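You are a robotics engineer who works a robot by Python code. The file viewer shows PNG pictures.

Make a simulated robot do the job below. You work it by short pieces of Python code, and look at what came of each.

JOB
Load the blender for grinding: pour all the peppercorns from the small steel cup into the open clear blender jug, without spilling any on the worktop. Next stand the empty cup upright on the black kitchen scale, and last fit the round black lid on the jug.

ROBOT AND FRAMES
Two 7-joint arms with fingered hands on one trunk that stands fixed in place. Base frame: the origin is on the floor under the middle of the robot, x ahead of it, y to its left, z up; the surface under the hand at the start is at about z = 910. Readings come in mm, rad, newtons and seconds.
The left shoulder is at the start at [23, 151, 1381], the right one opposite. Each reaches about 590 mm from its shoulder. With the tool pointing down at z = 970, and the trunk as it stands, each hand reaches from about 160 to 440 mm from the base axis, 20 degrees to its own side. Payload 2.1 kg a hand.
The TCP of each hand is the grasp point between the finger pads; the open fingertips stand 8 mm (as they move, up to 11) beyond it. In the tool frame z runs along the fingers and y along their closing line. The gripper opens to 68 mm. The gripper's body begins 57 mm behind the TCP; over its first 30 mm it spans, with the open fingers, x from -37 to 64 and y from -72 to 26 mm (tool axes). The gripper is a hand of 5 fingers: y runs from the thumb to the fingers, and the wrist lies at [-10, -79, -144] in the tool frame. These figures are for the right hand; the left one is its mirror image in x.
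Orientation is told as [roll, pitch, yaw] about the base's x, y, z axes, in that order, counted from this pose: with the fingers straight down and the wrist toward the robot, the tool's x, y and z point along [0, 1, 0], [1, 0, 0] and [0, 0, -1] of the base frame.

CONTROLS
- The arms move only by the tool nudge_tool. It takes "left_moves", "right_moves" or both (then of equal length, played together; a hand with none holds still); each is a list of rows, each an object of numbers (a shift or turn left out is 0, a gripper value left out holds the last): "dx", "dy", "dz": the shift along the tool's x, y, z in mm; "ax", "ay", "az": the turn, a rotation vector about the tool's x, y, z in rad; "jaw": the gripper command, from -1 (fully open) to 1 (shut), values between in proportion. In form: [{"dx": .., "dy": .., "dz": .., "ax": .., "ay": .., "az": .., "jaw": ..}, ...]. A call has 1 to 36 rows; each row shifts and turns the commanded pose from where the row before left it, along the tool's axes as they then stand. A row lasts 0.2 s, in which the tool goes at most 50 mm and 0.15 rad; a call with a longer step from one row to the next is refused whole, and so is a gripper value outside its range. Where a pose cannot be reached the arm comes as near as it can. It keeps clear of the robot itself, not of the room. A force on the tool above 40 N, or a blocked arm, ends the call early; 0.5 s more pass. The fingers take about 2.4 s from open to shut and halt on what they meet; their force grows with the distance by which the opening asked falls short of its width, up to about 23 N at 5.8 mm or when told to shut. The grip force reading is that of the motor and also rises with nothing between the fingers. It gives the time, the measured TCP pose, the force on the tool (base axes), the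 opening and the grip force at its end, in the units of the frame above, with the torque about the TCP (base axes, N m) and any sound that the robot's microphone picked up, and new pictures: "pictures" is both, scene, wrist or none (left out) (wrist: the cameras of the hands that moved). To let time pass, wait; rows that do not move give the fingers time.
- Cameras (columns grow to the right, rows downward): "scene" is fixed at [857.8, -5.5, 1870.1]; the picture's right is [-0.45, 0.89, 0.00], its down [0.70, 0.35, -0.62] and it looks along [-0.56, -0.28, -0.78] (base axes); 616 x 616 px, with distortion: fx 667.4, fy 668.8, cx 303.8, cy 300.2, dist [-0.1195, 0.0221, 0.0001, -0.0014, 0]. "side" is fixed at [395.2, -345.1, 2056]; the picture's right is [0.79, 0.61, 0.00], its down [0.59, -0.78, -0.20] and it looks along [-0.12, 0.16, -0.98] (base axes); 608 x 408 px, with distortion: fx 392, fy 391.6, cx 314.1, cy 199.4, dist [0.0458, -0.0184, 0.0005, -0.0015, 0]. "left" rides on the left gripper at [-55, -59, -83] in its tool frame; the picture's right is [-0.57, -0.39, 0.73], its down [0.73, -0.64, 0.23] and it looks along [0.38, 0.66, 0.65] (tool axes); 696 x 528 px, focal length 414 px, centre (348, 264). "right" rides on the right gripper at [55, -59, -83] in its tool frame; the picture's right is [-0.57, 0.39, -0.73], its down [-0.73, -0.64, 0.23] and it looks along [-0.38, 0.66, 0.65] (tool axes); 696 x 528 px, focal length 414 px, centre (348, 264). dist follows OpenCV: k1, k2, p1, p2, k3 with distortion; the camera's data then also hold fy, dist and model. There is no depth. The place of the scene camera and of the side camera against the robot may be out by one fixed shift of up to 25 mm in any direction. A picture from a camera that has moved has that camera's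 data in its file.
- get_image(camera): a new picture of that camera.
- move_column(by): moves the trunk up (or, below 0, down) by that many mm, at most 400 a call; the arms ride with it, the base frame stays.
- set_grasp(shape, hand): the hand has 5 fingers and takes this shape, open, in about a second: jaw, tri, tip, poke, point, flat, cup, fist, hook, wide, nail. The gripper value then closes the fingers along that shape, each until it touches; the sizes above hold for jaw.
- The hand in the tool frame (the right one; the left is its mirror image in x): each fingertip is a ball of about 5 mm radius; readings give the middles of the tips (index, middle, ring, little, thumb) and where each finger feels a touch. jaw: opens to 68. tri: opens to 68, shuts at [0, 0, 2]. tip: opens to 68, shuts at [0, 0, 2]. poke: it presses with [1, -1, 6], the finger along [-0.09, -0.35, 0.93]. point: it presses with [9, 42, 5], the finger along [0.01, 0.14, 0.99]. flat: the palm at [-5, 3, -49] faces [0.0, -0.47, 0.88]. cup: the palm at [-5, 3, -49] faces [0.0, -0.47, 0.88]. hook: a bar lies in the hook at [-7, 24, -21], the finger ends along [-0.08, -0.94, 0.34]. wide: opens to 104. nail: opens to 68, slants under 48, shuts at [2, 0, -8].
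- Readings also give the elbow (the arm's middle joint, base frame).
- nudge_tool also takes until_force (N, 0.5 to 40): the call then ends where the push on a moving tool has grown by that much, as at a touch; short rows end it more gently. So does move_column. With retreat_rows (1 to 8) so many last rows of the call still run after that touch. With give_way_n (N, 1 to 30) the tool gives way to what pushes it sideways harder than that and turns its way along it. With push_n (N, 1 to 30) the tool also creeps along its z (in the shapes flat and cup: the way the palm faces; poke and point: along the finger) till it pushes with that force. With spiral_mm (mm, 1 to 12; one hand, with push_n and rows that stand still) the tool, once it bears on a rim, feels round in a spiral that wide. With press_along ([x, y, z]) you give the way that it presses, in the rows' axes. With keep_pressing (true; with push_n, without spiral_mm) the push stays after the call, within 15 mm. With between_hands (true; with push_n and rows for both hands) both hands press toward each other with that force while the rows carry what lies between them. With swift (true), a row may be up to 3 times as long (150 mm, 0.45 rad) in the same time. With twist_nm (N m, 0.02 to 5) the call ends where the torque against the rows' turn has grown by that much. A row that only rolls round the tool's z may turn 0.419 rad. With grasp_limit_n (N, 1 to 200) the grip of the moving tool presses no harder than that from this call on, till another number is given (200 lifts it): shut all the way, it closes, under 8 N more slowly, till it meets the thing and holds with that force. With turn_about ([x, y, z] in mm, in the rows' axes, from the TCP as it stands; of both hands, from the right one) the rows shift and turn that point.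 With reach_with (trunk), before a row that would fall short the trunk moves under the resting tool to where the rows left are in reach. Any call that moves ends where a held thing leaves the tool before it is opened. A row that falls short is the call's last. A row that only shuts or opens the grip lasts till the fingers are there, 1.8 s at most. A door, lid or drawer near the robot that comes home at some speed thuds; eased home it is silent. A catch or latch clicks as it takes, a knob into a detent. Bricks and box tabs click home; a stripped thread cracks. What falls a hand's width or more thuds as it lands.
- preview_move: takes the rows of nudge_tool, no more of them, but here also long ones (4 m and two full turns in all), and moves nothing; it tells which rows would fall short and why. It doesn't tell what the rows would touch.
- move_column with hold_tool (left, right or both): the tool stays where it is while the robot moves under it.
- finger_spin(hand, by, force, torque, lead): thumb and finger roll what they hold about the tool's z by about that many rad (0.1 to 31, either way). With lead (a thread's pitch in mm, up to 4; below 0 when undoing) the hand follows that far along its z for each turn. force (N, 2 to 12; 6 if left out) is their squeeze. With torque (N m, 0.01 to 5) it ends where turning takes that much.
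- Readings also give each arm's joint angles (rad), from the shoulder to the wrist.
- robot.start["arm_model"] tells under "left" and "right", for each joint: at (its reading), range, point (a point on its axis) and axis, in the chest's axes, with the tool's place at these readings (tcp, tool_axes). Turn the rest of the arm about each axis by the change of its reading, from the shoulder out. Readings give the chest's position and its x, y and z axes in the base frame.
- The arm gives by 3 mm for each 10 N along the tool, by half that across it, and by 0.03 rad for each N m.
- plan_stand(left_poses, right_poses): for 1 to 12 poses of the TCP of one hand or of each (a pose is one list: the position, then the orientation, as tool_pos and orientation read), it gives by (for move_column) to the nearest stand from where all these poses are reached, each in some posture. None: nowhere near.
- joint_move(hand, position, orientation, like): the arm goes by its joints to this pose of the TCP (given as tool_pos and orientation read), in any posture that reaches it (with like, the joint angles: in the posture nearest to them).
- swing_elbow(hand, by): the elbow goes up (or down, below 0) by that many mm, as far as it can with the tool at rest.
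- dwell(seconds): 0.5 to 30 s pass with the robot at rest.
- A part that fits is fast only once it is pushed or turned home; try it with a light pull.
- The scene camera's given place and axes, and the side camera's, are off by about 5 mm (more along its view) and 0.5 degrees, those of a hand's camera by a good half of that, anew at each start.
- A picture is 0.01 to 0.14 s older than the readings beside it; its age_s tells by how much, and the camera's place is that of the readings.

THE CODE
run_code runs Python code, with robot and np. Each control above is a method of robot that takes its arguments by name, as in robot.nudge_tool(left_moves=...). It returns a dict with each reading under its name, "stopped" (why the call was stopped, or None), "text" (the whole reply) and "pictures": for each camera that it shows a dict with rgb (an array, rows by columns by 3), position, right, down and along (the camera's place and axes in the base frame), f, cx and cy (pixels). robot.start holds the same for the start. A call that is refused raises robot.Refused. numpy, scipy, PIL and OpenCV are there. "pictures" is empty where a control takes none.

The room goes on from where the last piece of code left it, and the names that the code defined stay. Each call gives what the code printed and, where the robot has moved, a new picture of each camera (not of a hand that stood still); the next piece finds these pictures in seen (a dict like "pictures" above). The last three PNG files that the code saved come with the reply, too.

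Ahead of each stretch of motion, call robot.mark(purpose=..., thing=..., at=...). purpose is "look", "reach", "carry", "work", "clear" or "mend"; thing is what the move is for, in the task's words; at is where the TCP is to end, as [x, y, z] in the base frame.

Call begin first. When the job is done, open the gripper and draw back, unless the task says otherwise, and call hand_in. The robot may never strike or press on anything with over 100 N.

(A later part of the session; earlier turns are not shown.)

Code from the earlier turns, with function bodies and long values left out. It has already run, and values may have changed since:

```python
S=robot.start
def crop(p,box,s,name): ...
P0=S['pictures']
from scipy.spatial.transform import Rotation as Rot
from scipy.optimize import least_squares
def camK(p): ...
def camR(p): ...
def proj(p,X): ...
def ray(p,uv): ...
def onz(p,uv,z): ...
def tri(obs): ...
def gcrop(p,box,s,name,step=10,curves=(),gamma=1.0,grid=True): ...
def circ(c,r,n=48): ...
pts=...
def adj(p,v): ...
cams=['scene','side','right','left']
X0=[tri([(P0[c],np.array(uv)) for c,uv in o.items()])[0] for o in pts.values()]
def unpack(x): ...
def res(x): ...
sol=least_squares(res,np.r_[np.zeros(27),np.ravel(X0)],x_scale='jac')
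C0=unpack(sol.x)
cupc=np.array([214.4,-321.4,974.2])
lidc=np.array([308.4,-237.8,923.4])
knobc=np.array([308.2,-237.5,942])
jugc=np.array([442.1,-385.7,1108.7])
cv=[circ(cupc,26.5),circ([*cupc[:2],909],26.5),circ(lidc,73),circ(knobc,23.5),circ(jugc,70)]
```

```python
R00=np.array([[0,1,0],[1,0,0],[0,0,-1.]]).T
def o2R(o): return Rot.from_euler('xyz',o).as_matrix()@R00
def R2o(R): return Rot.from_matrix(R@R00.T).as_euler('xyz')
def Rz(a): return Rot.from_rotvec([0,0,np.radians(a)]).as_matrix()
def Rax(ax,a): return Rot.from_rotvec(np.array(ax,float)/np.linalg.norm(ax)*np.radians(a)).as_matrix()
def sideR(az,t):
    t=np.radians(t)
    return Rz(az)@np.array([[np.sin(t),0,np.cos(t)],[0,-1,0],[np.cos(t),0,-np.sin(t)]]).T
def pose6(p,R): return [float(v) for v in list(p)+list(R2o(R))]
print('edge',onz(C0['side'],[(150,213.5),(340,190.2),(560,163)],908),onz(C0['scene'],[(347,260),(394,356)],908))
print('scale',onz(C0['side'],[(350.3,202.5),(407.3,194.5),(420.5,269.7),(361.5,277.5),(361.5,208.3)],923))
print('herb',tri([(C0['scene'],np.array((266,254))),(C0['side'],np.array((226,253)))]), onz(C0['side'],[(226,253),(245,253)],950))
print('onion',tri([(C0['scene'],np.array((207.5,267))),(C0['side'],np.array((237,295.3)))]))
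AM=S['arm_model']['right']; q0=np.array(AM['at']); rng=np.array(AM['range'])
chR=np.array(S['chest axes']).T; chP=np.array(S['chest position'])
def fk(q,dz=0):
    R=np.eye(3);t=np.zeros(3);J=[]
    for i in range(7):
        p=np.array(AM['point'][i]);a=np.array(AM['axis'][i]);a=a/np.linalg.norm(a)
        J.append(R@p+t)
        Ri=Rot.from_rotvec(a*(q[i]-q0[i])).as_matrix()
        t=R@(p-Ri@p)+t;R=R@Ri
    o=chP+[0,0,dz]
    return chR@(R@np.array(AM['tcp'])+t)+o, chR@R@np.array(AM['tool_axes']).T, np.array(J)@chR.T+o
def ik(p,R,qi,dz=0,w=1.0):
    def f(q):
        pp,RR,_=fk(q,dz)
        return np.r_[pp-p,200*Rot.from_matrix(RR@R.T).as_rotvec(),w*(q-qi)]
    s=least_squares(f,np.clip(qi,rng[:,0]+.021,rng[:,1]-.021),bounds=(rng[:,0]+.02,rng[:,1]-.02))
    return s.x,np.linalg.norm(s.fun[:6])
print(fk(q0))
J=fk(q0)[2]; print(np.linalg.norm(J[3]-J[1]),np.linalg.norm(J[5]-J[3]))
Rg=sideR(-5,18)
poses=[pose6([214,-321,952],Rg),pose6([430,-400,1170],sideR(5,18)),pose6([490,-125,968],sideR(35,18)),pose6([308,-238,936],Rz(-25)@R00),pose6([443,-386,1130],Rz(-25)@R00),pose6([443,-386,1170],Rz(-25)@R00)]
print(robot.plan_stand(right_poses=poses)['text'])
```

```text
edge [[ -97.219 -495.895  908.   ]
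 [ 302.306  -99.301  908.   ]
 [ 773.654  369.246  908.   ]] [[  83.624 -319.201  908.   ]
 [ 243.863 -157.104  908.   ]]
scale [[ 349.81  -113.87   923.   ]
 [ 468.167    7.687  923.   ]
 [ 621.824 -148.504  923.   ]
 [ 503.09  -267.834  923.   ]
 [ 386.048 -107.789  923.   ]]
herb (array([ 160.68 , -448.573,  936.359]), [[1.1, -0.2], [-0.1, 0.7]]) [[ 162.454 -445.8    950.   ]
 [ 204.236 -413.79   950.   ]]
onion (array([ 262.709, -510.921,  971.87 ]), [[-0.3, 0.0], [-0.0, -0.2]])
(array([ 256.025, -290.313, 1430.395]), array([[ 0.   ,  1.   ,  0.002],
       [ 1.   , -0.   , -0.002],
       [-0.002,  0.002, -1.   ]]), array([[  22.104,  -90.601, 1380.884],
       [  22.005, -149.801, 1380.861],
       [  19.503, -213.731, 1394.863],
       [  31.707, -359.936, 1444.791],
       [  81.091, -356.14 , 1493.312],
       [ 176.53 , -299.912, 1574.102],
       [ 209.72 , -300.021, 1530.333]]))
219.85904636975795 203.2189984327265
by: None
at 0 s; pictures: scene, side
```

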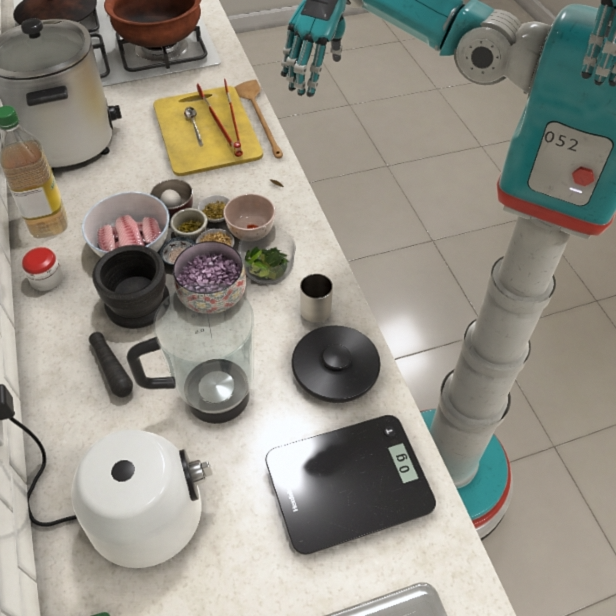

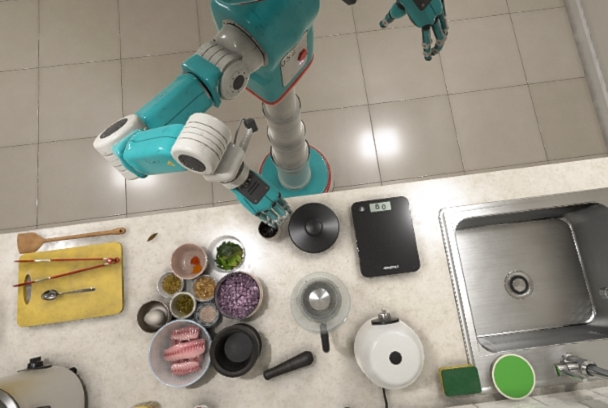

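```python
for P in poses:
    print(np.round(P,2),robot.plan_stand(right_poses=[P])['text'])
rs=np.random.RandomState(0)
for dz in(-100,-160):
  print('dz',dz)
  for P in poses:
    p=np.array(P[:3]);R=o2R(P[3:]);w=p+R@[-10,-79,-144]
    q,e=ik(p,R,np.array([0.1,0.8,0.3,1.6,1.5,-0.8,0]),dz)
    print(p,'wrist',w.round(),'d',np.linalg.norm(w-[22,-150,1381+dz]).round(),q.round(2),round(e,1),fk(q,dz)[2][3].round())
```

```text
[ 214.   -321.    952.      1.26    0.     -1.66] by: -100.0
[ 430.   -400.   1170.      1.26    0.     -1.48] by: -100.0
[ 490.   -125.    968.      1.26    0.     -0.96] by: -300.0
[ 308.   -238.    936.      0.      0.     -0.44] by: -100.0
[ 443.   -386.   1130.      0.      0.     -0.44] by: -100.0
[ 443.   -386.   1170.      0.      0.     -0.44] by: None
dz -100
[ 214. -321.  952.] wrist [  81. -230.  987.] d 310.0 [-0.55 -0.08  0.44  1.74  1.35  0.29  0.29] 0.0 [ -74. -142. 1084.]
[ 430. -400. 1170.] wrist [ 284. -334. 1205.] d 328.0 [ 0.65  0.11  0.76  1.61  0.03 -0.87  0.99] 0.0 [ 165. -192. 1119.]
[ 490. -125.  968.] wrist [ 330. -141. 1003.] d 415.0 [ 0.56  0.08 -0.34  0.64  1.16  0.25  0.55] 0.1 [ 156. -159. 1107.]
[ 308. -238.  936.] wrist [ 232. -214. 1080.] d 298.0 [-0.08  0.33  0.    1.82  0.01 -1.16  0.56] 0.0 [  29. -221. 1073.]
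[ 443. -386. 1130.] wrist [ 367. -362. 1274.] d 405.0 [ 1.12  0.73 -0.33  0.83  0.56 -1.27  0.14] 0.0 [ 183. -290. 1227.]
[ 443. -386. 1170.] wrist [ 367. -362. 1314.] d 406.0 [ 1.25  0.73 -0.36  0.81  0.55 -1.36  0.12] 0.0 [ 189. -290. 1248.]
dz -160
[ 214. -321.  952.] wrist [  81. -230.  987.] d 254.0 [-0.71  0.04  0.36  2.09  2.09  0.47 -0.35] 0.0 [-104. -168. 1042.]
[ 430. -400. 1170.] wrist [ 284. -334. 1205.] d 320.0 [ 0.7   0.29  0.58  1.67 -0.01 -1.08  1.21] 0.0 [ 169. -225. 1076.]
[ 490. -125.  968.] wrist [ 330. -141. 1003.] d 377.0 [ 0.47  0.25 -0.46  1.18  2.48  0.41 -0.64] 0.0 [ 137. -192. 1038.]
[ 308. -238.  936.] wrist [ 232. -214. 1080.] d 261.0 [-0.03  0.51 -0.04  2.06  0.13 -1.43  0.67] 0.0 [  40. -255. 1029.]
[ 443. -386. 1130.] wrist [ 367. -362. 1274.] d 408.0 [ 1.33  0.73 -0.38  0.78  0.54 -1.4   0.1 ] 0.0 [ 192. -288. 1201.]
[ 443. -386. 1170.] wrist [ 367. -362. 1314.] d 415.0 [ 1.53  0.69 -0.44  0.63  0.51 -1.44  0.05] 0.1 [ 199. -280. 1234.]
at 0 s; pictures: scene, side
```

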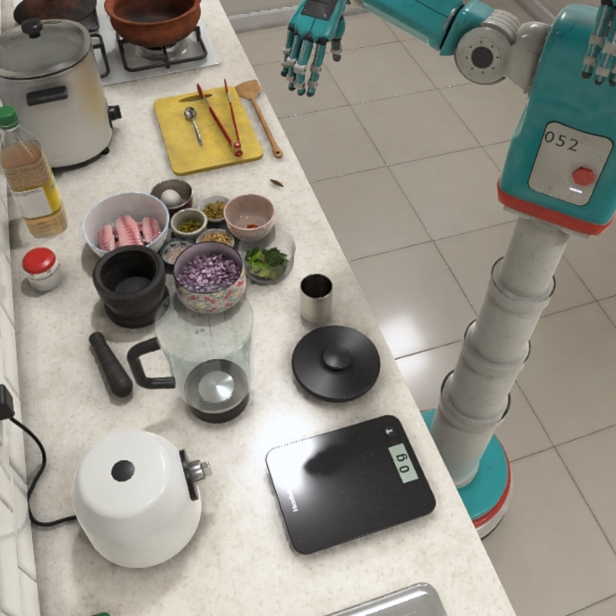

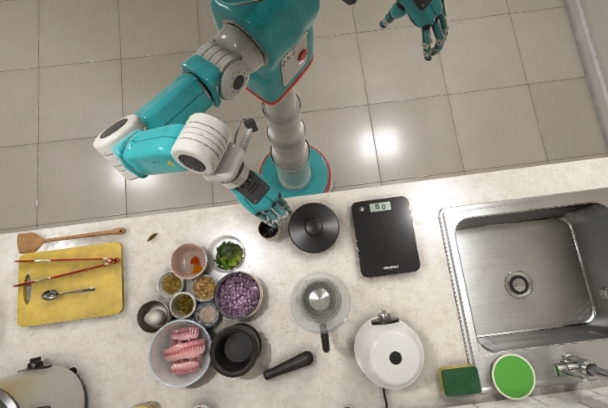

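```python
def rows_from(start,path):
    p,R=start; out=[]
    for it in path:
        p2,R2=np.array(it[0],float),it[1]
        d=R.T@(p2-p); a=Rot.from_matrix(R.T@R2).as_rotvec()
        r=dict(dx=float(d[0]),dy=float(d[1]),dz=float(d[2]),ax=float(a[0]),ay=float(a[1]),az=float(a[2]))
        if len(it)>2 and it[2] is not None: r['jaw']=float(it[2])
        out.append(r); p,R=p2,R2
    return out
def cur(r): return np.array(r['right_tool_pos'],float),o2R(r['right_orientation'])
ZT=908.; CH=68.; CR=27.5; GZ=952.; TILT=18
jug=np.array([443.,-386.,1110.])
def pourpose(th,az,phi,h,back=15):
    d=Rz(az+phi)@[1,0,0]; ax=np.cross([0,0,1],d); Q=Rax(ax,th)
    lip=jug-back*d+[0,0,h]
    return lip-Q@(CR*d+[0,0,ZT+CH-GZ]), Q@sideR(az,TILT)
off=np.array([0,0,130.])
def test(azg,azp,phi,azs):
    Rg=sideR(azg,TILT); g=np.array([214,-321,GZ]); f=Rz(azg)@[1,0,0]
    path=[(g-50*f+[0,0,50],Rg),(g,Rg),(g+[20,0,80],Rg),(np.array([330,-390,1185]),sideR(azp,TILT))]
    path+=[pourpose(th,azp,phi,h) for th,h in((30,80),(60,50),(90,25),(130,20),(60,50))]
    path+=[(np.array([440,-300,1190]),sideR(azp+5,TILT)),(np.array([480,-170,1100]),sideR(azs,TILT)),(np.array([488,-133,967]),sideR(azs,TILT))]
    q=q0.copy(); pp,RR=cur(S); pp=pp-off
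    for p,R in path:
        for s in np.linspace(0,1,9)[1:]:
            q,e=ik(pp+(p-pp)*s,Rot.from_rotvec(s*Rot.from_matrix(R@RR.T).as_rotvec()).as_matrix()@RR,q,-130)
        pp,RR=p,R; J=fk(q,-130)[2]
        print(p.round(),q.round(2),round(e,1),'elb',J[3].round(),'wr',J[5].round())
    r=robot.preview_move(right_moves=rows_from(cur(S),[(p+off,R) for p,R in path]))
    print(r['text']); return r
r=test(-5,5,40,35); print(r.keys())
```

```text
[ 164. -317. 1002.] [-0.74 -0.38  0.69  2.25  0.34 -0.14  1.26] 0.1 elb [-106.  -84. 1085.] wr [  32. -226. 1037.]
[ 214. -321.  952.] [-0.45 -0.33  0.69  1.92  0.26 -0.05  1.19] 0.0 elb [ -56.  -95. 1053.] wr [  82. -230.  987.]
[ 234. -321. 1032.] [-0.37 -0.38  0.72  2.32  0.09 -0.46  1.27] 0.0 elb [ -39.  -84. 1050.] wr [ 102. -230. 1067.]
[ 330 -390 1185] [ 0.24  0.36  0.75  2.18  0.25 -1.27  1.34] 0.0 elb [  85. -242. 1062.] wr [ 184. -323. 1220.]
[ 407. -422. 1183.] [ 0.54  0.61  0.33  1.68 -0.01 -1.19  1.17] 0.0 elb [ 131. -282. 1113.] wr [ 279. -337. 1241.]
[ 408. -421. 1172.] [ 0.59  0.71  0.07  1.63 -0.19 -1.28  0.97] 0.0 elb [ 134. -293. 1127.] wr [ 303. -313. 1238.]
[ 415. -414. 1162.] [ 0.7   0.73 -0.22  1.52 -0.39 -1.34  0.75] 0.0 elb [ 147. -291. 1138.] wr [ 334. -282. 1219.]
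[ 432. -397. 1166.] [ 0.87  0.67 -0.56  1.29 -0.64 -1.35  0.38] 0.0 elb [ 172. -274. 1149.] wr [ 370. -246. 1187.]
[ 408. -421. 1172.] [ 0.6   0.68  0.09  1.63 -0.2  -1.27  0.95] 0.0 elb [ 136. -290. 1125.] wr [ 303. -313. 1238.]
[ 440 -300 1190] [ 0.55  0.19  0.29  1.91 -0.15 -1.17  1.49] 0.0 elb [ 153. -199. 1081.] wr [ 288. -246. 1225.]
[ 480 -170 1100] [ 0.42  0.11  0.05  1.66  0.07 -0.74  1.4 ] 0.0 elb [ 131. -175. 1061.] wr [ 320. -185. 1135.]
[ 488 -133  967] [ 0.43 -0.06  0.11  0.98 -0.1  -0.08  1.38] 0.0 elb [ 134. -139. 1062.] wr [ 328. -148. 1002.]
right hand would fall short: row 1, 2, 3, 4 (row 1: joint 4 at its end (1 is at the shoulder); short by 209.0 mm and 1.326 rad; another posture of the arm reaches the last pose; with reach_with the robot looks for a place from which the rows are in reach)
right fingertips at the last pose, as now bent (base frame): [[511.0, -160.0, 1102.0], [509.0, -162.0, 1091.0], [504.0, -166.0, 1082.0], [491.0, -172.0, 1076.0], [465.0, -98.0, 1099.0]]
dict_keys(['stopped', 'text', 'right hand would fall short', 'right fingertips at the last pose, as now bent (base frame)', 'pictures'])
at 0 s; pictures: scene, side
```

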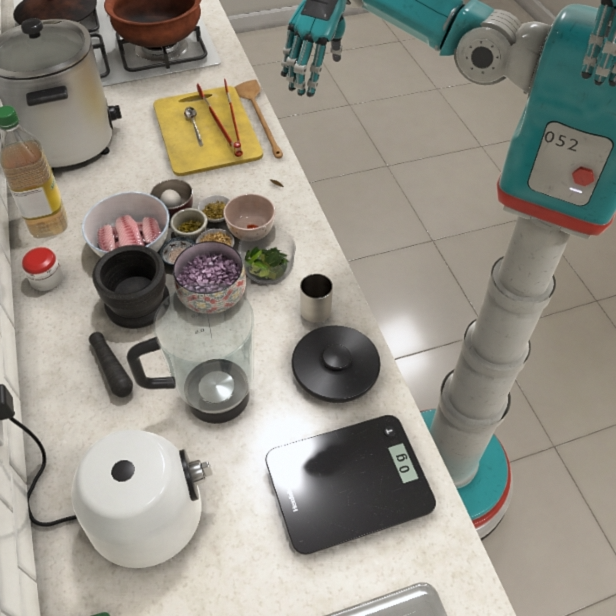

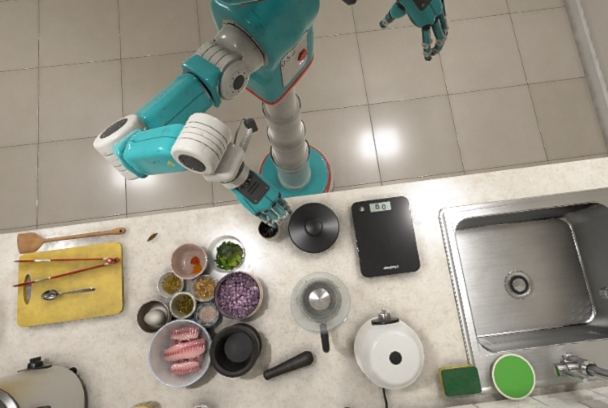

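```python
WR=np.array([-10,-79,-144.])
def slerp(R1,R2,s): return Rot.from_rotvec(s*Rot.from_matrix(R2@R1.T).as_rotvec()).as_matrix()@R1
def arc(A,B,sh,n):
    w1=A[0]+A[1]@WR-sh; w2=B[0]+B[1]@WR-sh
    n1,n2=np.linalg.norm(w1),np.linalg.norm(w2); ax=np.cross(w1,w2); an=np.degrees(np.arccos(w1@w2/n1/n2)); out=[]
    for s in np.linspace(0,1,n+1)[1:]:
        R=slerp(A[1],B[1],s); w=sh+Rax(ax,an*s)@w1/n1*(n1+(n2-n1)*s); out.append((w-R@WR,R))
    return out
def test(dz,azg,azp,phi,azs,pre=(30,45),show=False):
    off=np.array([0,0,-dz]); sh=np.array([22,-150,1381+dz])
    Rg=sideR(azg,TILT); g=np.array([214,-321,GZ]); f=Rz(azg)@[1,0,0]
    A=(cur(S)[0]-off,cur(S)[1])
    path=arc(A,(g-pre[0]*f+[0,0,pre[1]],Rg),sh,6)+[(g,Rg),(g+[5,-3,40],Rg),(g+[60,-35,130],Rg),(np.array([330,-390,1185]),sideR(azp,TILT))]
    path+=[pourpose(th,azp,phi,h) for th,h in((30,80),(60,50),(90,25),(130,20),(60,50))]
    path+=[(np.array([440,-300,1190]),sideR(azp+5,TILT)),(np.array([480,-170,1100]),sideR(azs,TILT)),(np.array([488,-133,967]),sideR(azs,TILT))]
    if show:
        for p,R in path: print(p.round(),np.linalg.norm(p+R@WR-sh).round())
    r=robot.preview_move(right_moves=rows_from(cur(S),[(p+off,R) for p,R in path]))
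    print((dz,TILT,azg,azp,phi,azs),r['text'].split('\n')[0]); return r
TILT=18
test(-130,-5,5,40,35,show=True)
for dz in(-130,-110):
  for azg in (-15,10):
    test(dz,azg,5,40,35)
```

```text
[ 304. -333. 1232.] 283.0
[ 324. -357. 1164.] 273.0
[ 320. -367. 1101.] 263.0
[ 292. -363. 1049.] 254.0
[ 245. -345. 1014.] 244.0
[ 184. -318.  997.] 234.0
[ 214. -321.  952.] 282.0
[ 219. -324.  992.] 247.0
[ 274. -356. 1082.] 213.0
[ 330 -390 1185] 239.0
[ 407. -422. 1183.] 318.0
[ 408. -421. 1172.] 325.0
[ 415. -414. 1162.] 340.0
[ 432. -397. 1166.] 367.0
[ 408. -421. 1172.] 325.0
[ 440 -300 1190] 285.0
[ 480 -170 1100] 322.0
[ 488 -133  967] 394.0
(-130, 18, -5, 5, 40, 35) right hand would fall short: row 10, 11, 12, 13, 14, 15, 16, 17, 18 (row 10: joint 5 at its end (1 is at the shoulder); short by 91.0 mm and 0.14 rad; another posture of the arm reaches the last pose; with reach_with the robot looks for a place from which the rows are in reach)
(-130, 18, -15, 5, 40, 35) every row is in reach
(-130, 18, 10, 5, 40, 35) every row is in reach
(-110, 18, -15, 5, 40, 35) right hand would fall short: row 7 (row 7: joint 7 at its end (1 is at the shoulder); short by 18.0 mm and 0.0 rad; another posture of the arm reaches the last pose; with reach_with the robot looks for a place from which the rows are in reach)
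(-110, 18, 10, 5, 40, 35) every row is in reach
at 0 s; pictures: scene, side
```

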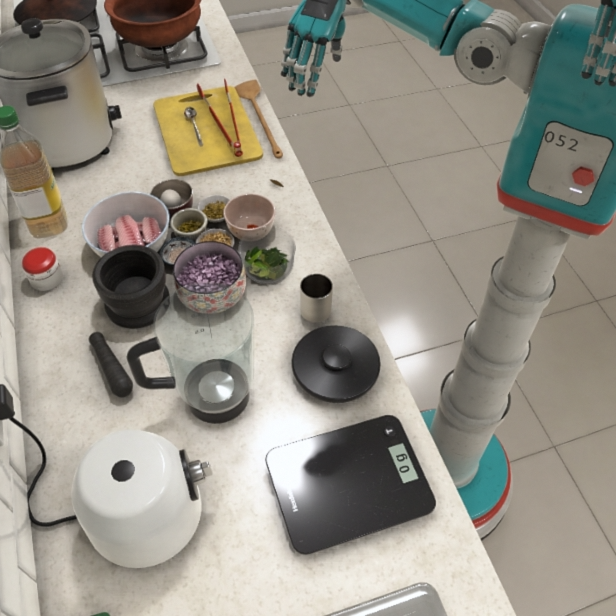

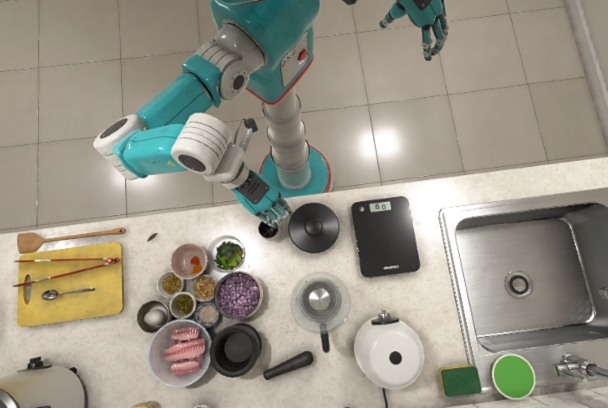

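```python
def test(dz,azg,azp,phi,azs,pre=(30,45),azl=-25):
    off=np.array([0,0,-dz]); sh=np.array([22,-150,1381+dz])
    Rg=sideR(azg,TILT); g=np.array([214,-321,GZ]); f=Rz(azg)@[1,0,0]
    A=(cur(S)[0]-off,cur(S)[1])
    path=arc(A,(g-pre[0]*f+[0,0,pre[1]],Rg),sh,6)+[(g,Rg),(g+[5,-3,40],Rg),(g+[70,-45,130],Rg),(np.array([335,-395,1185]),sideR(azp,TILT))]
    path+=[pourpose(th,azp,phi,h) for th,h in((30,80),(60,50),(90,25),(130,20),(60,50))]
    sc=np.array([488,-133,967]); fs=Rz(azs)@[1,0,0]
    path+=[(np.array([440,-300,1190]),sideR(azp+5,TILT)),(np.array([480,-170,1100]),sideR(azs,TILT)),(sc,sideR(azs,TILT))]
    Rl=Rz(azl)@R00
    path+=[(sc-50*fs+[0,0,40],sideR(azs,TILT)),(np.array([308,-238,1000]),Rl),(np.array([308,-238,936]),Rl),(np.array([330,-260,1160]),Rl),(np.array([443,-386,1165]),Rl),(np.array([443,-386,1115]),Rl)]
    r=robot.preview_move(right_moves=rows_from(cur(S),[(p+off,R) for p,R in path]))
    print((dz,TILT,azg,azp,phi,azs),r['text'].split('\n')[0][:190]); return r
for TILT in(12,16):
  for azg in (8,14,20):
    for azs in (35,50):
      test(-130,azg,10,40,azs)
```

```text
(-130, 12, 8, 10, 40, 35) every row is in reach
(-130, 12, 8, 10, 40, 50) every row is in reach
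(-130, 12, 14, 10, 40, 35) every row is in reach
(-130, 12, 14, 10, 40, 50) every row is in reach
(-130, 12, 20, 10, 40, 35) every row is in reach
(-130, 12, 20, 10, 40, 50) every row is in reach
(-130, 16, 8, 10, 40, 35) every row is in reach
(-130, 16, 8, 10, 40, 50) every row is in reach
(-130, 16, 14, 10, 40, 35) every row is in reach
(-130, 16, 14, 10, 40, 50) every row is in reach
(-130, 16, 20, 10, 40, 35) every row is in reach
(-130, 16, 20, 10, 40, 50) every row is in reach
at 0 s; pictures: scene, side
```

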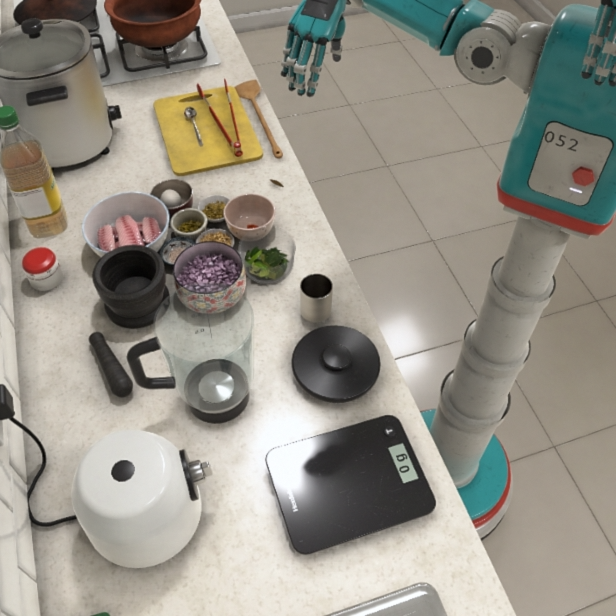

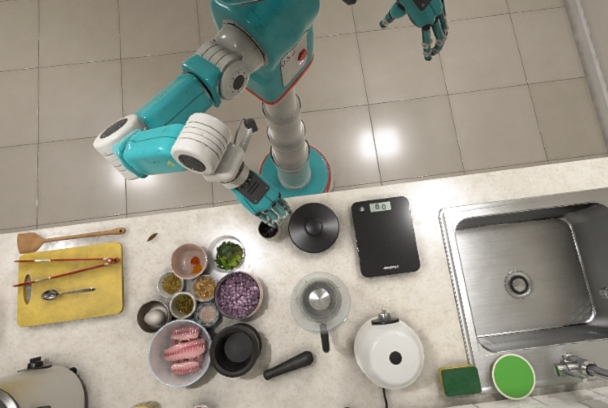

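```python
TILT=14; AZG=14
robot.mark(purpose="reach",thing="small steel cup",at=[214,-321,952])
r=robot.move_column(by=-130); print(r['text']); last=r
P1={c:robot.get_image(camera=c)['pictures'][c] for c in('right','left','scene','side')}
```

```text
time_s: 2.1
left_tool_pos: [299.1, -15.7, 1433.8]
left_orientation: [0.002, 0.002, 0.001]
left_ft_force: [0.0, 0.2, -0.1]
left_wrist_torque: [0.01, 0.0, -0.01]
left_opening: 67.7
left_grip_force: 0.0
left_shape: jaw
left_fingertips: [[-2.7, 37.7, 2.2], [6.8, 39.7, 2.8], [18.4, 38.7, 0.0], [27.7, 36.8, -12.0], [0.6, -39.5, 0.6]]
left_joint angles: [2.559, -0.028, -1.321, 0.766, -1.524, 1.955, -2.3]
left_elbow: [148.9, 120.3, 1430.7]
right_tool_pos: [260.6, -295.7, 1300.1]
right_orientation: [-0.001, 0.002, -0.001]
right_ft_force: [0.0, -0.2, -0.7]
right_wrist_torque: [0.01, -0.03, -0.01]
right_opening: 67.6
right_grip_force: 0.0
right_shape: jaw
right_fingertips: [[4.3, 38.5, 1.9], [-6.9, 39.1, 2.8], [-18.3, 38.5, -0.1], [-28.0, 36.2, -11.5], [-0.1, -39.4, 0.8]]
right_joint angles: [0.421, 1.862, 0.346, 1.885, 1.859, -1.552, 0.4]
right_elbow: [22.9, -360.2, 1326.2]
trunk travel left (down, up): [-490.0, 413.0]
chest position: [10.8, -2.7, 1251.1]
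chest axes: [[0.9993, 0.0001, -0.0377], [0.0, 1.0, 0.0022], [0.0377, -0.0022, 0.9993]]
at 2 s; pictures: scene, right, left, side
```

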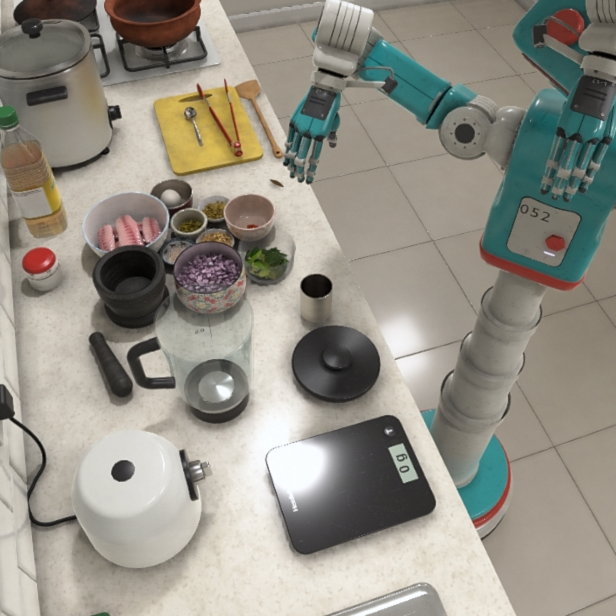

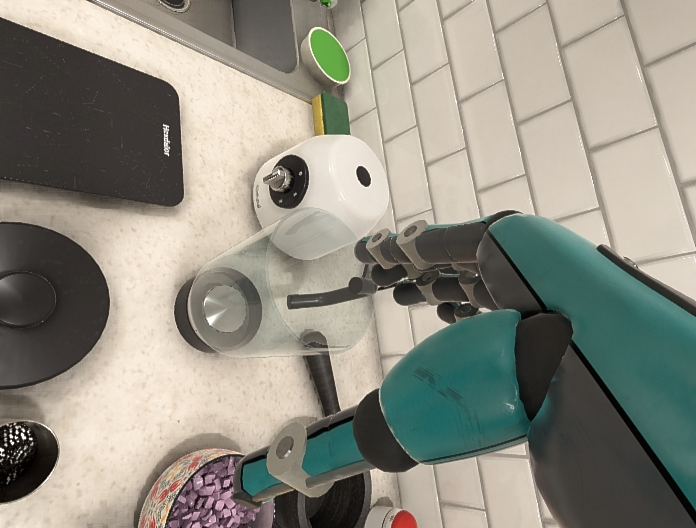

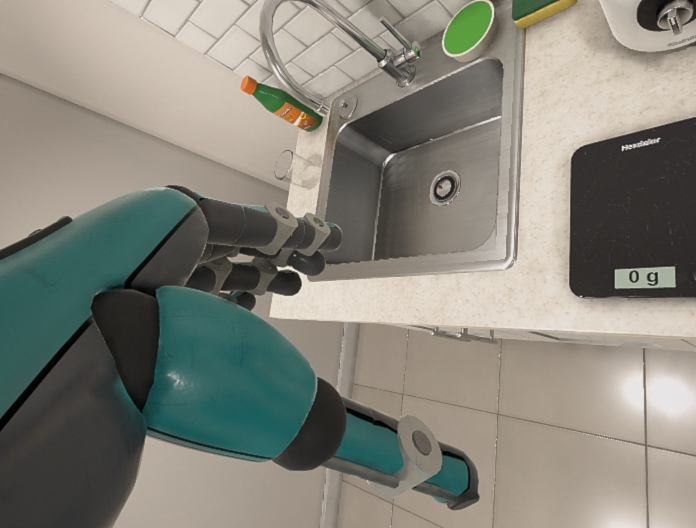

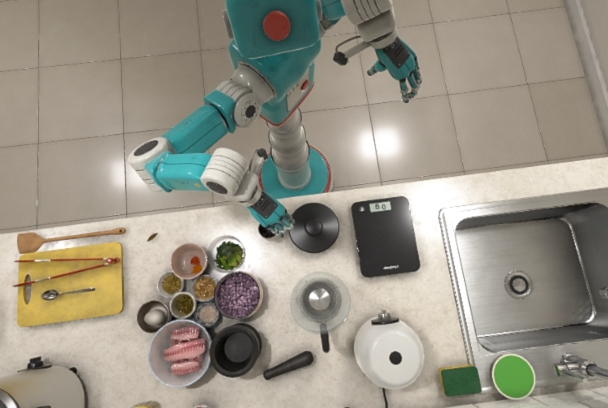

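```python
from scipy.interpolate import CubicSpline
from scipy.spatial.transform import RotationSpline
def ang(R1,R2): return np.linalg.norm(Rot.from_matrix(R1.T@R2).as_rotvec())
def smooth(keys,vmax=35,wmax=0.12,ease=(2,2)):
    """keys incl. start; spline through them, resampled into rows with soft start and end"""
    u=[0]
    for a,b in zip(keys[:-1],keys[1:]): u.append(u[-1]+max(np.linalg.norm(np.array(b[0])-a[0])/vmax,ang(a[1],b[1])/wmax,1e-3))
    cs=CubicSpline(u,np.array([k[0] for k in keys],float),bc_type='natural'); rs=RotationSpline(u,Rot.from_matrix(np.array([k[1] for k in keys])))
    uu=np.linspace(0,u[-1],600); P=cs(uu); Rr=rs(uu)
    dl=np.maximum(np.linalg.norm(np.diff(P,axis=0),axis=1)/vmax,(Rr[:-1].inv()*Rr[1:]).magnitude()/wmax); L=np.r_[0,np.cumsum(dl)]
    n=1
    while True:
        w=np.array([min(1,(i+1)/(ease[0]+1),(n-i)/(ease[1]+1)) for i in range(n)])
        if w.sum()>=L[-1]: break
        n+=1
    t=np.interp(np.cumsum(w)/w.sum()*L[-1],L,uu)
    return [(cs(x),rs(x).as_matrix()) for x in t]
def show(r):
    print({k:r[k] for k in r if k.startswith('right_') or k in('stopped','time_s')})
    extra=[l for l in r['text'].split('\n') if not l.startswith(('left_','right_','time_s','chest axes','trunk'))]
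    print(extra)
SH=np.array([27,-150,1251.])
Rg=sideR(AZG,TILT); fg=Rz(AZG)@[1,0,0]; g=np.array([214.4,-321.4,GZ])+2*fg
A=cur(last); pre=g-45*fg+[0,0,62]
app=smooth([A]+arc(A,(pre,Rg),SH,8),40,0.14)
for p,R in app: print(p.round(),np.linalg.norm(p+R@WR-SH).round(), np.linalg.norm(p[:2]-jug[:2]).round())
rest=[(g,Rg),(g+[5,-3,40],Rg),(g+[70,-45,130],Rg),(np.array([335,-395,1185]),sideR(10,TILT))]+[pourpose(th,10,40,h) for th,h in((30,80),(60,50),(90,25),(130,20),(60,50))]+[(np.array([440,-300,1190]),sideR(15,TILT)),(np.array([480,-170,1100]),sideR(35,TILT)),(np.array([488,-133,967]),sideR(35,TILT))]
print(len(app),robot.preview_move(right_moves=rows_from(A,app+rest))['text'])
cv=[circ(cupc,27.5),circ([*cupc[:2],908],27.5),circ(lidc,74),circ(knobc,24),circ(jug,69)]
gcrop(P1['right'],(0,190,400,528),3,'c.png',20,cv,gamma=.7)
```

```text
[ 265. -303. 1292.] 291.0 197.0
[ 272. -318. 1275.] 289.0 184.0
[ 281. -337. 1249.] 287.0 169.0
[ 286. -353. 1221.] 284.0 160.0
[ 288. -366. 1193.] 281.0 156.0
[ 286. -376. 1165.] 278.0 157.0
[ 281. -382. 1138.] 275.0 162.0
[ 273. -384. 1113.] 272.0 170.0
[ 262. -383. 1089.] 269.0 181.0
[ 248. -378. 1068.] 266.0 195.0
[ 232. -371. 1050.] 263.0 212.0
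[ 213. -360. 1034.] 260.0 231.0
[ 194. -347. 1023.] 257.0 253.0
[ 180. -337. 1017.] 255.0 268.0
[ 173. -332. 1014.] 254.0 276.0
15 right hand would fall short: row 20, 21, 22, 23, 24, 25, 26, 27 (row 20: joint 2, 5 at its end (1 is at the shoulder); short by 31.0 mm and 0.192 rad; another posture of the arm reaches the last pose; with reach_with the robot looks for a place from which the rows are in reach)
right fingertips at the last pose, as now bent (base frame): [[511.0, -159.0, 971.0], [510.0, -161.0, 960.0], [505.0, -164.0, 950.0], [493.0, -171.0, 943.0], [465.0, -97.0, 967.0]]
at 2 s; pictures: scene, side, c.png
```

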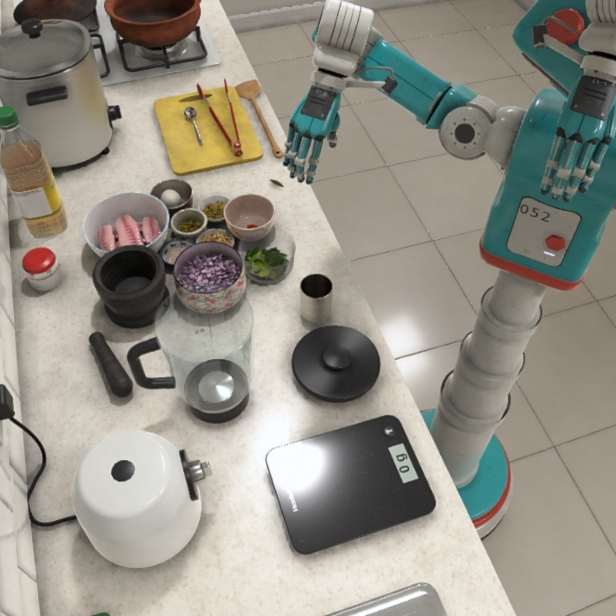

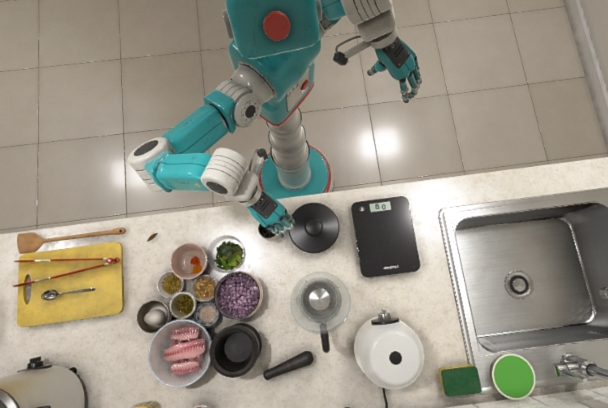

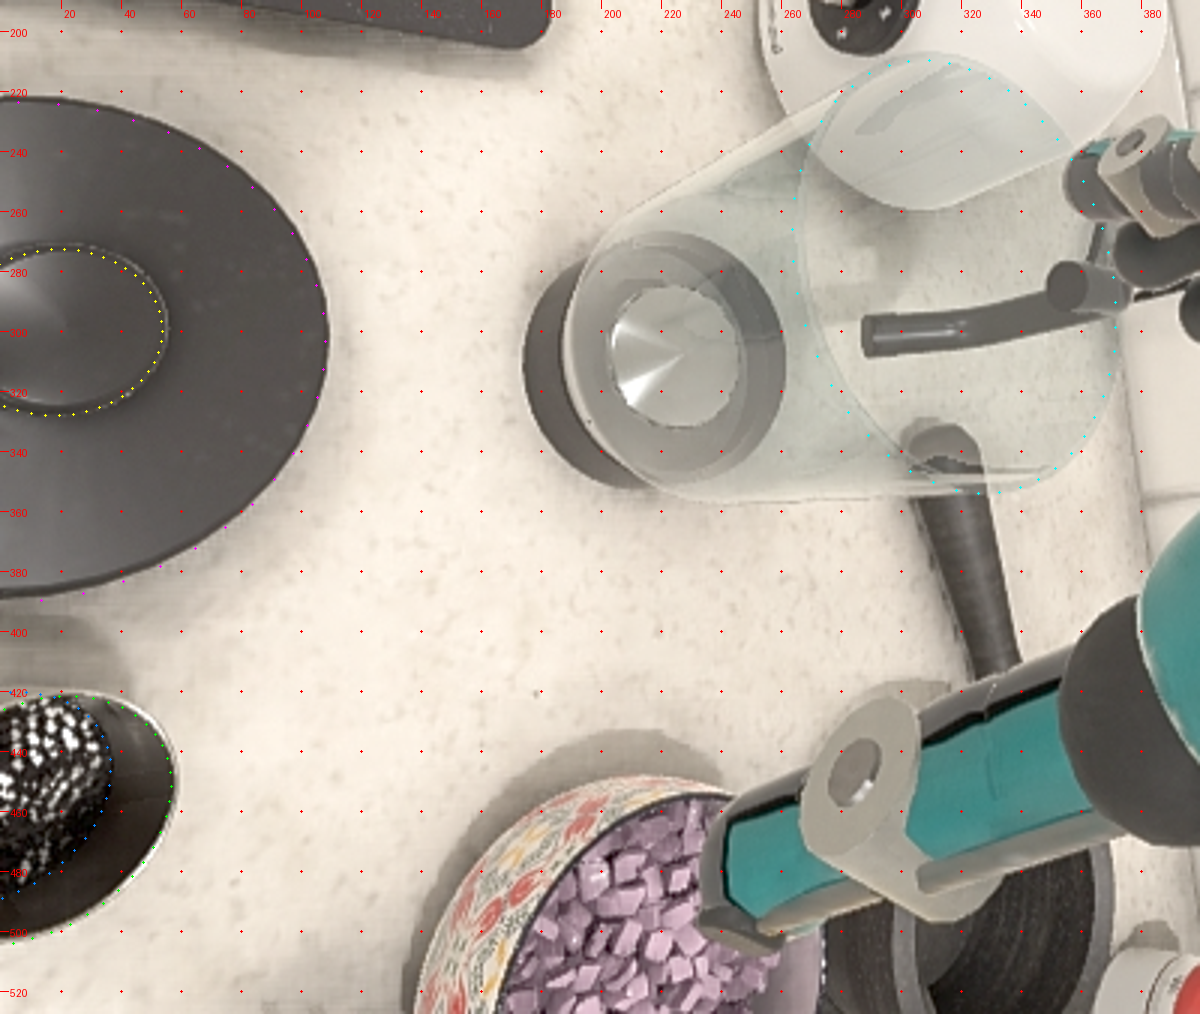

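```python
def plan(azg,azp=10,phi=40,azs=40,pre=(45,62)):
    Rg=sideR(azg,TILT); fg=Rz(azg)@[1,0,0]; g=np.array([214.4,-321.4,GZ])+2*fg
    app=smooth([A]+arc(A,(g-pre[0]*fg+[0,0,pre[1]],Rg),SH,8),40,0.14)
    rest=[(g,Rg),(g+[5,-3,40],Rg),(g+[70,-45,130],Rg),(np.array([335,-395,1185]),sideR(azp,TILT))]+[pourpose(th,azp,phi,h) for th,h in((30,80),(60,50),(90,25),(130,20),(60,50))]+[(np.array([440,-300,1190]),sideR(azp+5,TILT)),(np.array([480,-170,1100]),sideR(azs,TILT)),(np.array([488,-133,967]),sideR(azs,TILT))]
    return app,rest
import re
for TILT in (8,14,20):
  for azg in (-20,-10,0,8,14,20,26,32):
    app,rest=plan(azg)
    t=robot.preview_move(right_moves=rows_from(A,app+rest))['text'].split('\n')[0]
    print(TILT,azg,len(app),t[t.find('(')+1:][:90])
```

```text
8 -20 19 row 18: the arm would meet the robot's body; short by 13.0 mm and 0.052 rad; another postu
8 -10 18 row 16: the arm would meet the robot's body; short by 15.0 mm and 0.07 rad; another postur
8 0 17 row 22: joint 2, 5 at its end (1 is at the shoulder); short by 10.0 mm and 0.07 rad; anoth
8 8 16 every row is in reach
8 14 16 row 20: joint 1, 5 at its end (1 is at the shoulder); short by 21.0 mm and 0.017 rad; anot
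8 20 15 every row is in reach
8 26 15 every row is in reach
8 32 15 every row is in reach
14 -20 18 row 19: the arm would meet the robot's body; short by 42.0 mm and 0.0 rad; another posture
14 -10 17 row 16: the arm would meet the robot's body; short by 18.0 mm and 0.087 rad; another postu
14 0 17 row 19: the arm would meet the robot's body; short by 29.0 mm and 0.0 rad; another posture
14 8 16 every row is in reach
14 14 15 row 20: joint 2, 5 at its end (1 is at the shoulder); short by 31.0 mm and 0.192 rad; anot
14 20 15 every row is in reach
14 26 14 every row is in reach
14 32 14 every row is in reach
20 -20 18 every row is in reach
20 -10 17 row 16: the arm would meet the robot's body; short by 3.0 mm and 0.017 rad; another postur
20 0 16 row 21: joint 2, 5 at its end (1 is at the shoulder); short by 51.0 mm and 0.332 rad; anot
20 8 15 every row is in reach
20 14 15 every row is in reach
20 20 14 every row is in reach
20 26 14 every row is in reach
20 32 14 every row is in reach
at 2 s; pictures: scene, side
```

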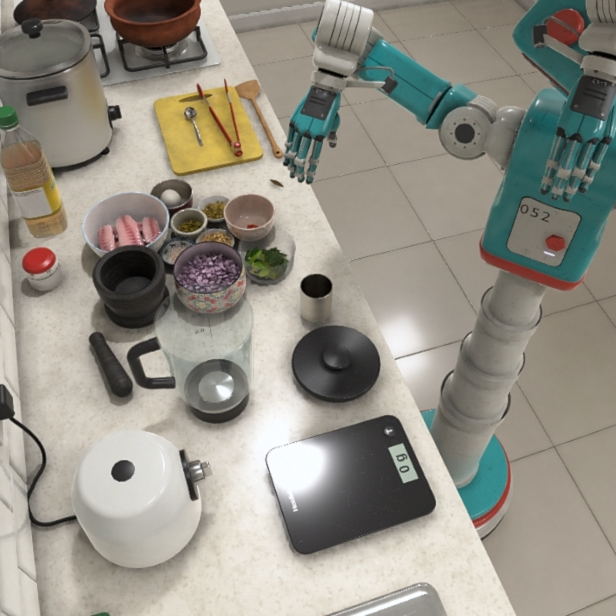

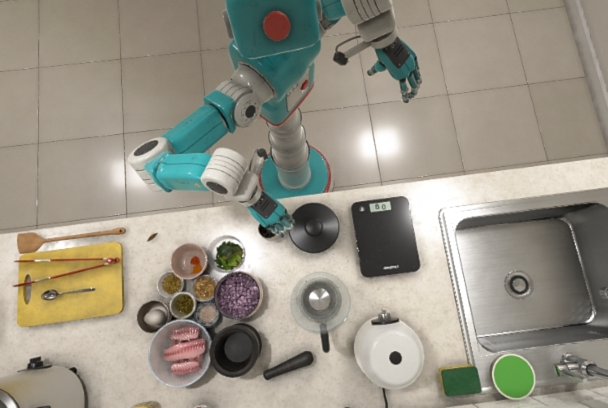

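```python
TILT=16; AZG=24
app,rest=plan(AZG)
Rg=sideR(AZG,TILT); fg=Rz(AZG)@[1,0,0]
t=robot.preview_move(right_moves=rows_from(A,app+rest))['text'].split('\n')[0]; print(t)
for p,R in app: print(p.round(), (p+R@[-38,45,-5]).round())
if t.startswith('every'):
    robot.mark(purpose="reach",thing="small steel cup",at=[216,-321,952])
    last=robot.nudge_tool(right_moves=rows_from(A,app),pictures='wrist'); show(last); cmd=app[-1]; P2=last['pictures']['right']; print(cmd[0],R2o(cmd[1]))
```

```text
every row is in reach
[ 264. -303. 1292.] [ 308. -343. 1297.]
[ 270. -319. 1275.] [ 311. -361. 1279.]
[ 276. -339. 1249.] [ 314. -384. 1251.]
[ 279. -356. 1221.] [ 313. -404. 1221.]
[ 278. -369. 1193.] [ 308. -420. 1190.]
[ 275. -379. 1164.] [ 301. -431. 1158.]
[ 268. -384. 1137.] [ 290. -438. 1127.]
[ 258. -386. 1110.] [ 276. -440. 1096.]
[ 245. -384. 1085.] [ 260. -438. 1068.]
[ 231. -377. 1063.] [ 242. -431. 1041.]
[ 214. -368. 1043.] [ 222. -420. 1017.]
[ 195. -355. 1027.] [ 201. -405.  996.]
[ 182. -344. 1018.] [ 187. -393.  984.]
[ 175. -339. 1014.] [ 179. -386.  979.]
{'stopped': None, 'time_s': 6.1, 'right_tool_pos': [176.8, -336.5, 1012.6], 'right_orientation': [1.292, -0.003, -1.153], 'right_ft_force': [-0.1, 0.5, 0.0], 'right_wrist_torque': [-0.03, 0.02, 0.01], 'right_opening': 67.6, 'right_grip_force': 0.1, 'right_shape': 'jaw', 'right_fingertips': [[4.3, 38.5, 1.9], [-6.9, 39.1, 2.8], [-18.3, 38.5, -0.1], [-28.4, 36.5, -12.8], [-0.1, -39.4, 0.8]], 'right_joint angles': [-0.258, -0.246, 1.361, 2.007, 1.501, -1.131, 0.082], 'right_elbow': [-28.8, -119.7, 1039.5]}
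["right joints allow a turn about the tool's z of: [3.491, -2.967]", 'chest position: [10.1, -1.4, 1251.3]']
[ 175.118 -338.89  1014.   ] [ 1.292  0.    -1.152]
at 6 s; pictures: scene, right, side
```

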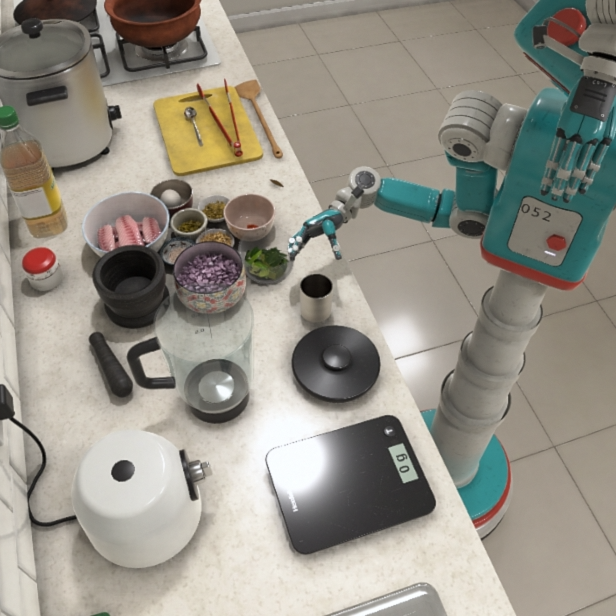

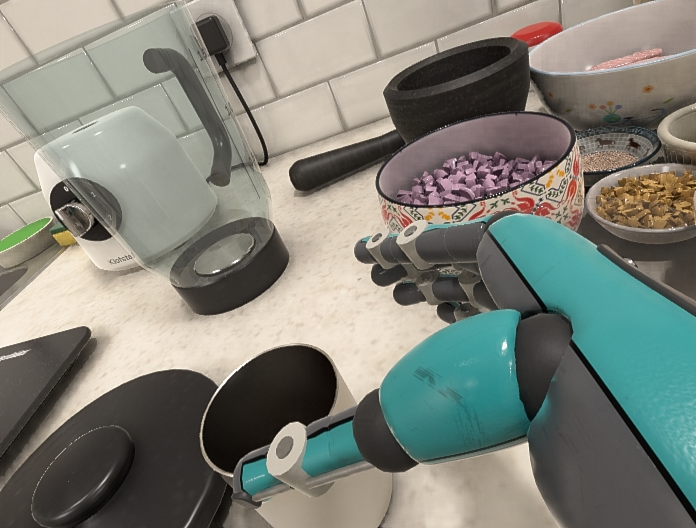

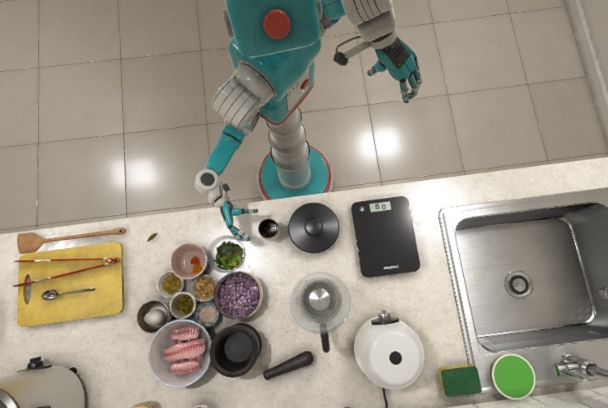

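```python
P2=seen['right']
cv=[circ(cupc,27.5),circ([*cupc[:2],908],27.5),circ(lidc,74),circ(knobc,24),circ(jug,69),circ([*jug[:2],908],50)]
gcrop(P2,(180,320,420,528),5,'a.png',20,cv,gamma=.8)
gcrop(P2,(0,320,240,528),5,'b.png',20,cv,gamma=.55)
gcrop(P2,(0,0,320,330),3,'c.png',20,cv,gamma=1)
print(P2['position'],P2['along'])
```

```text
[  92.8 -309.7 1087.1] [ 0.743 -0.398 -0.539]
at 6 s; pictures: a.png, b.png, c.png
```

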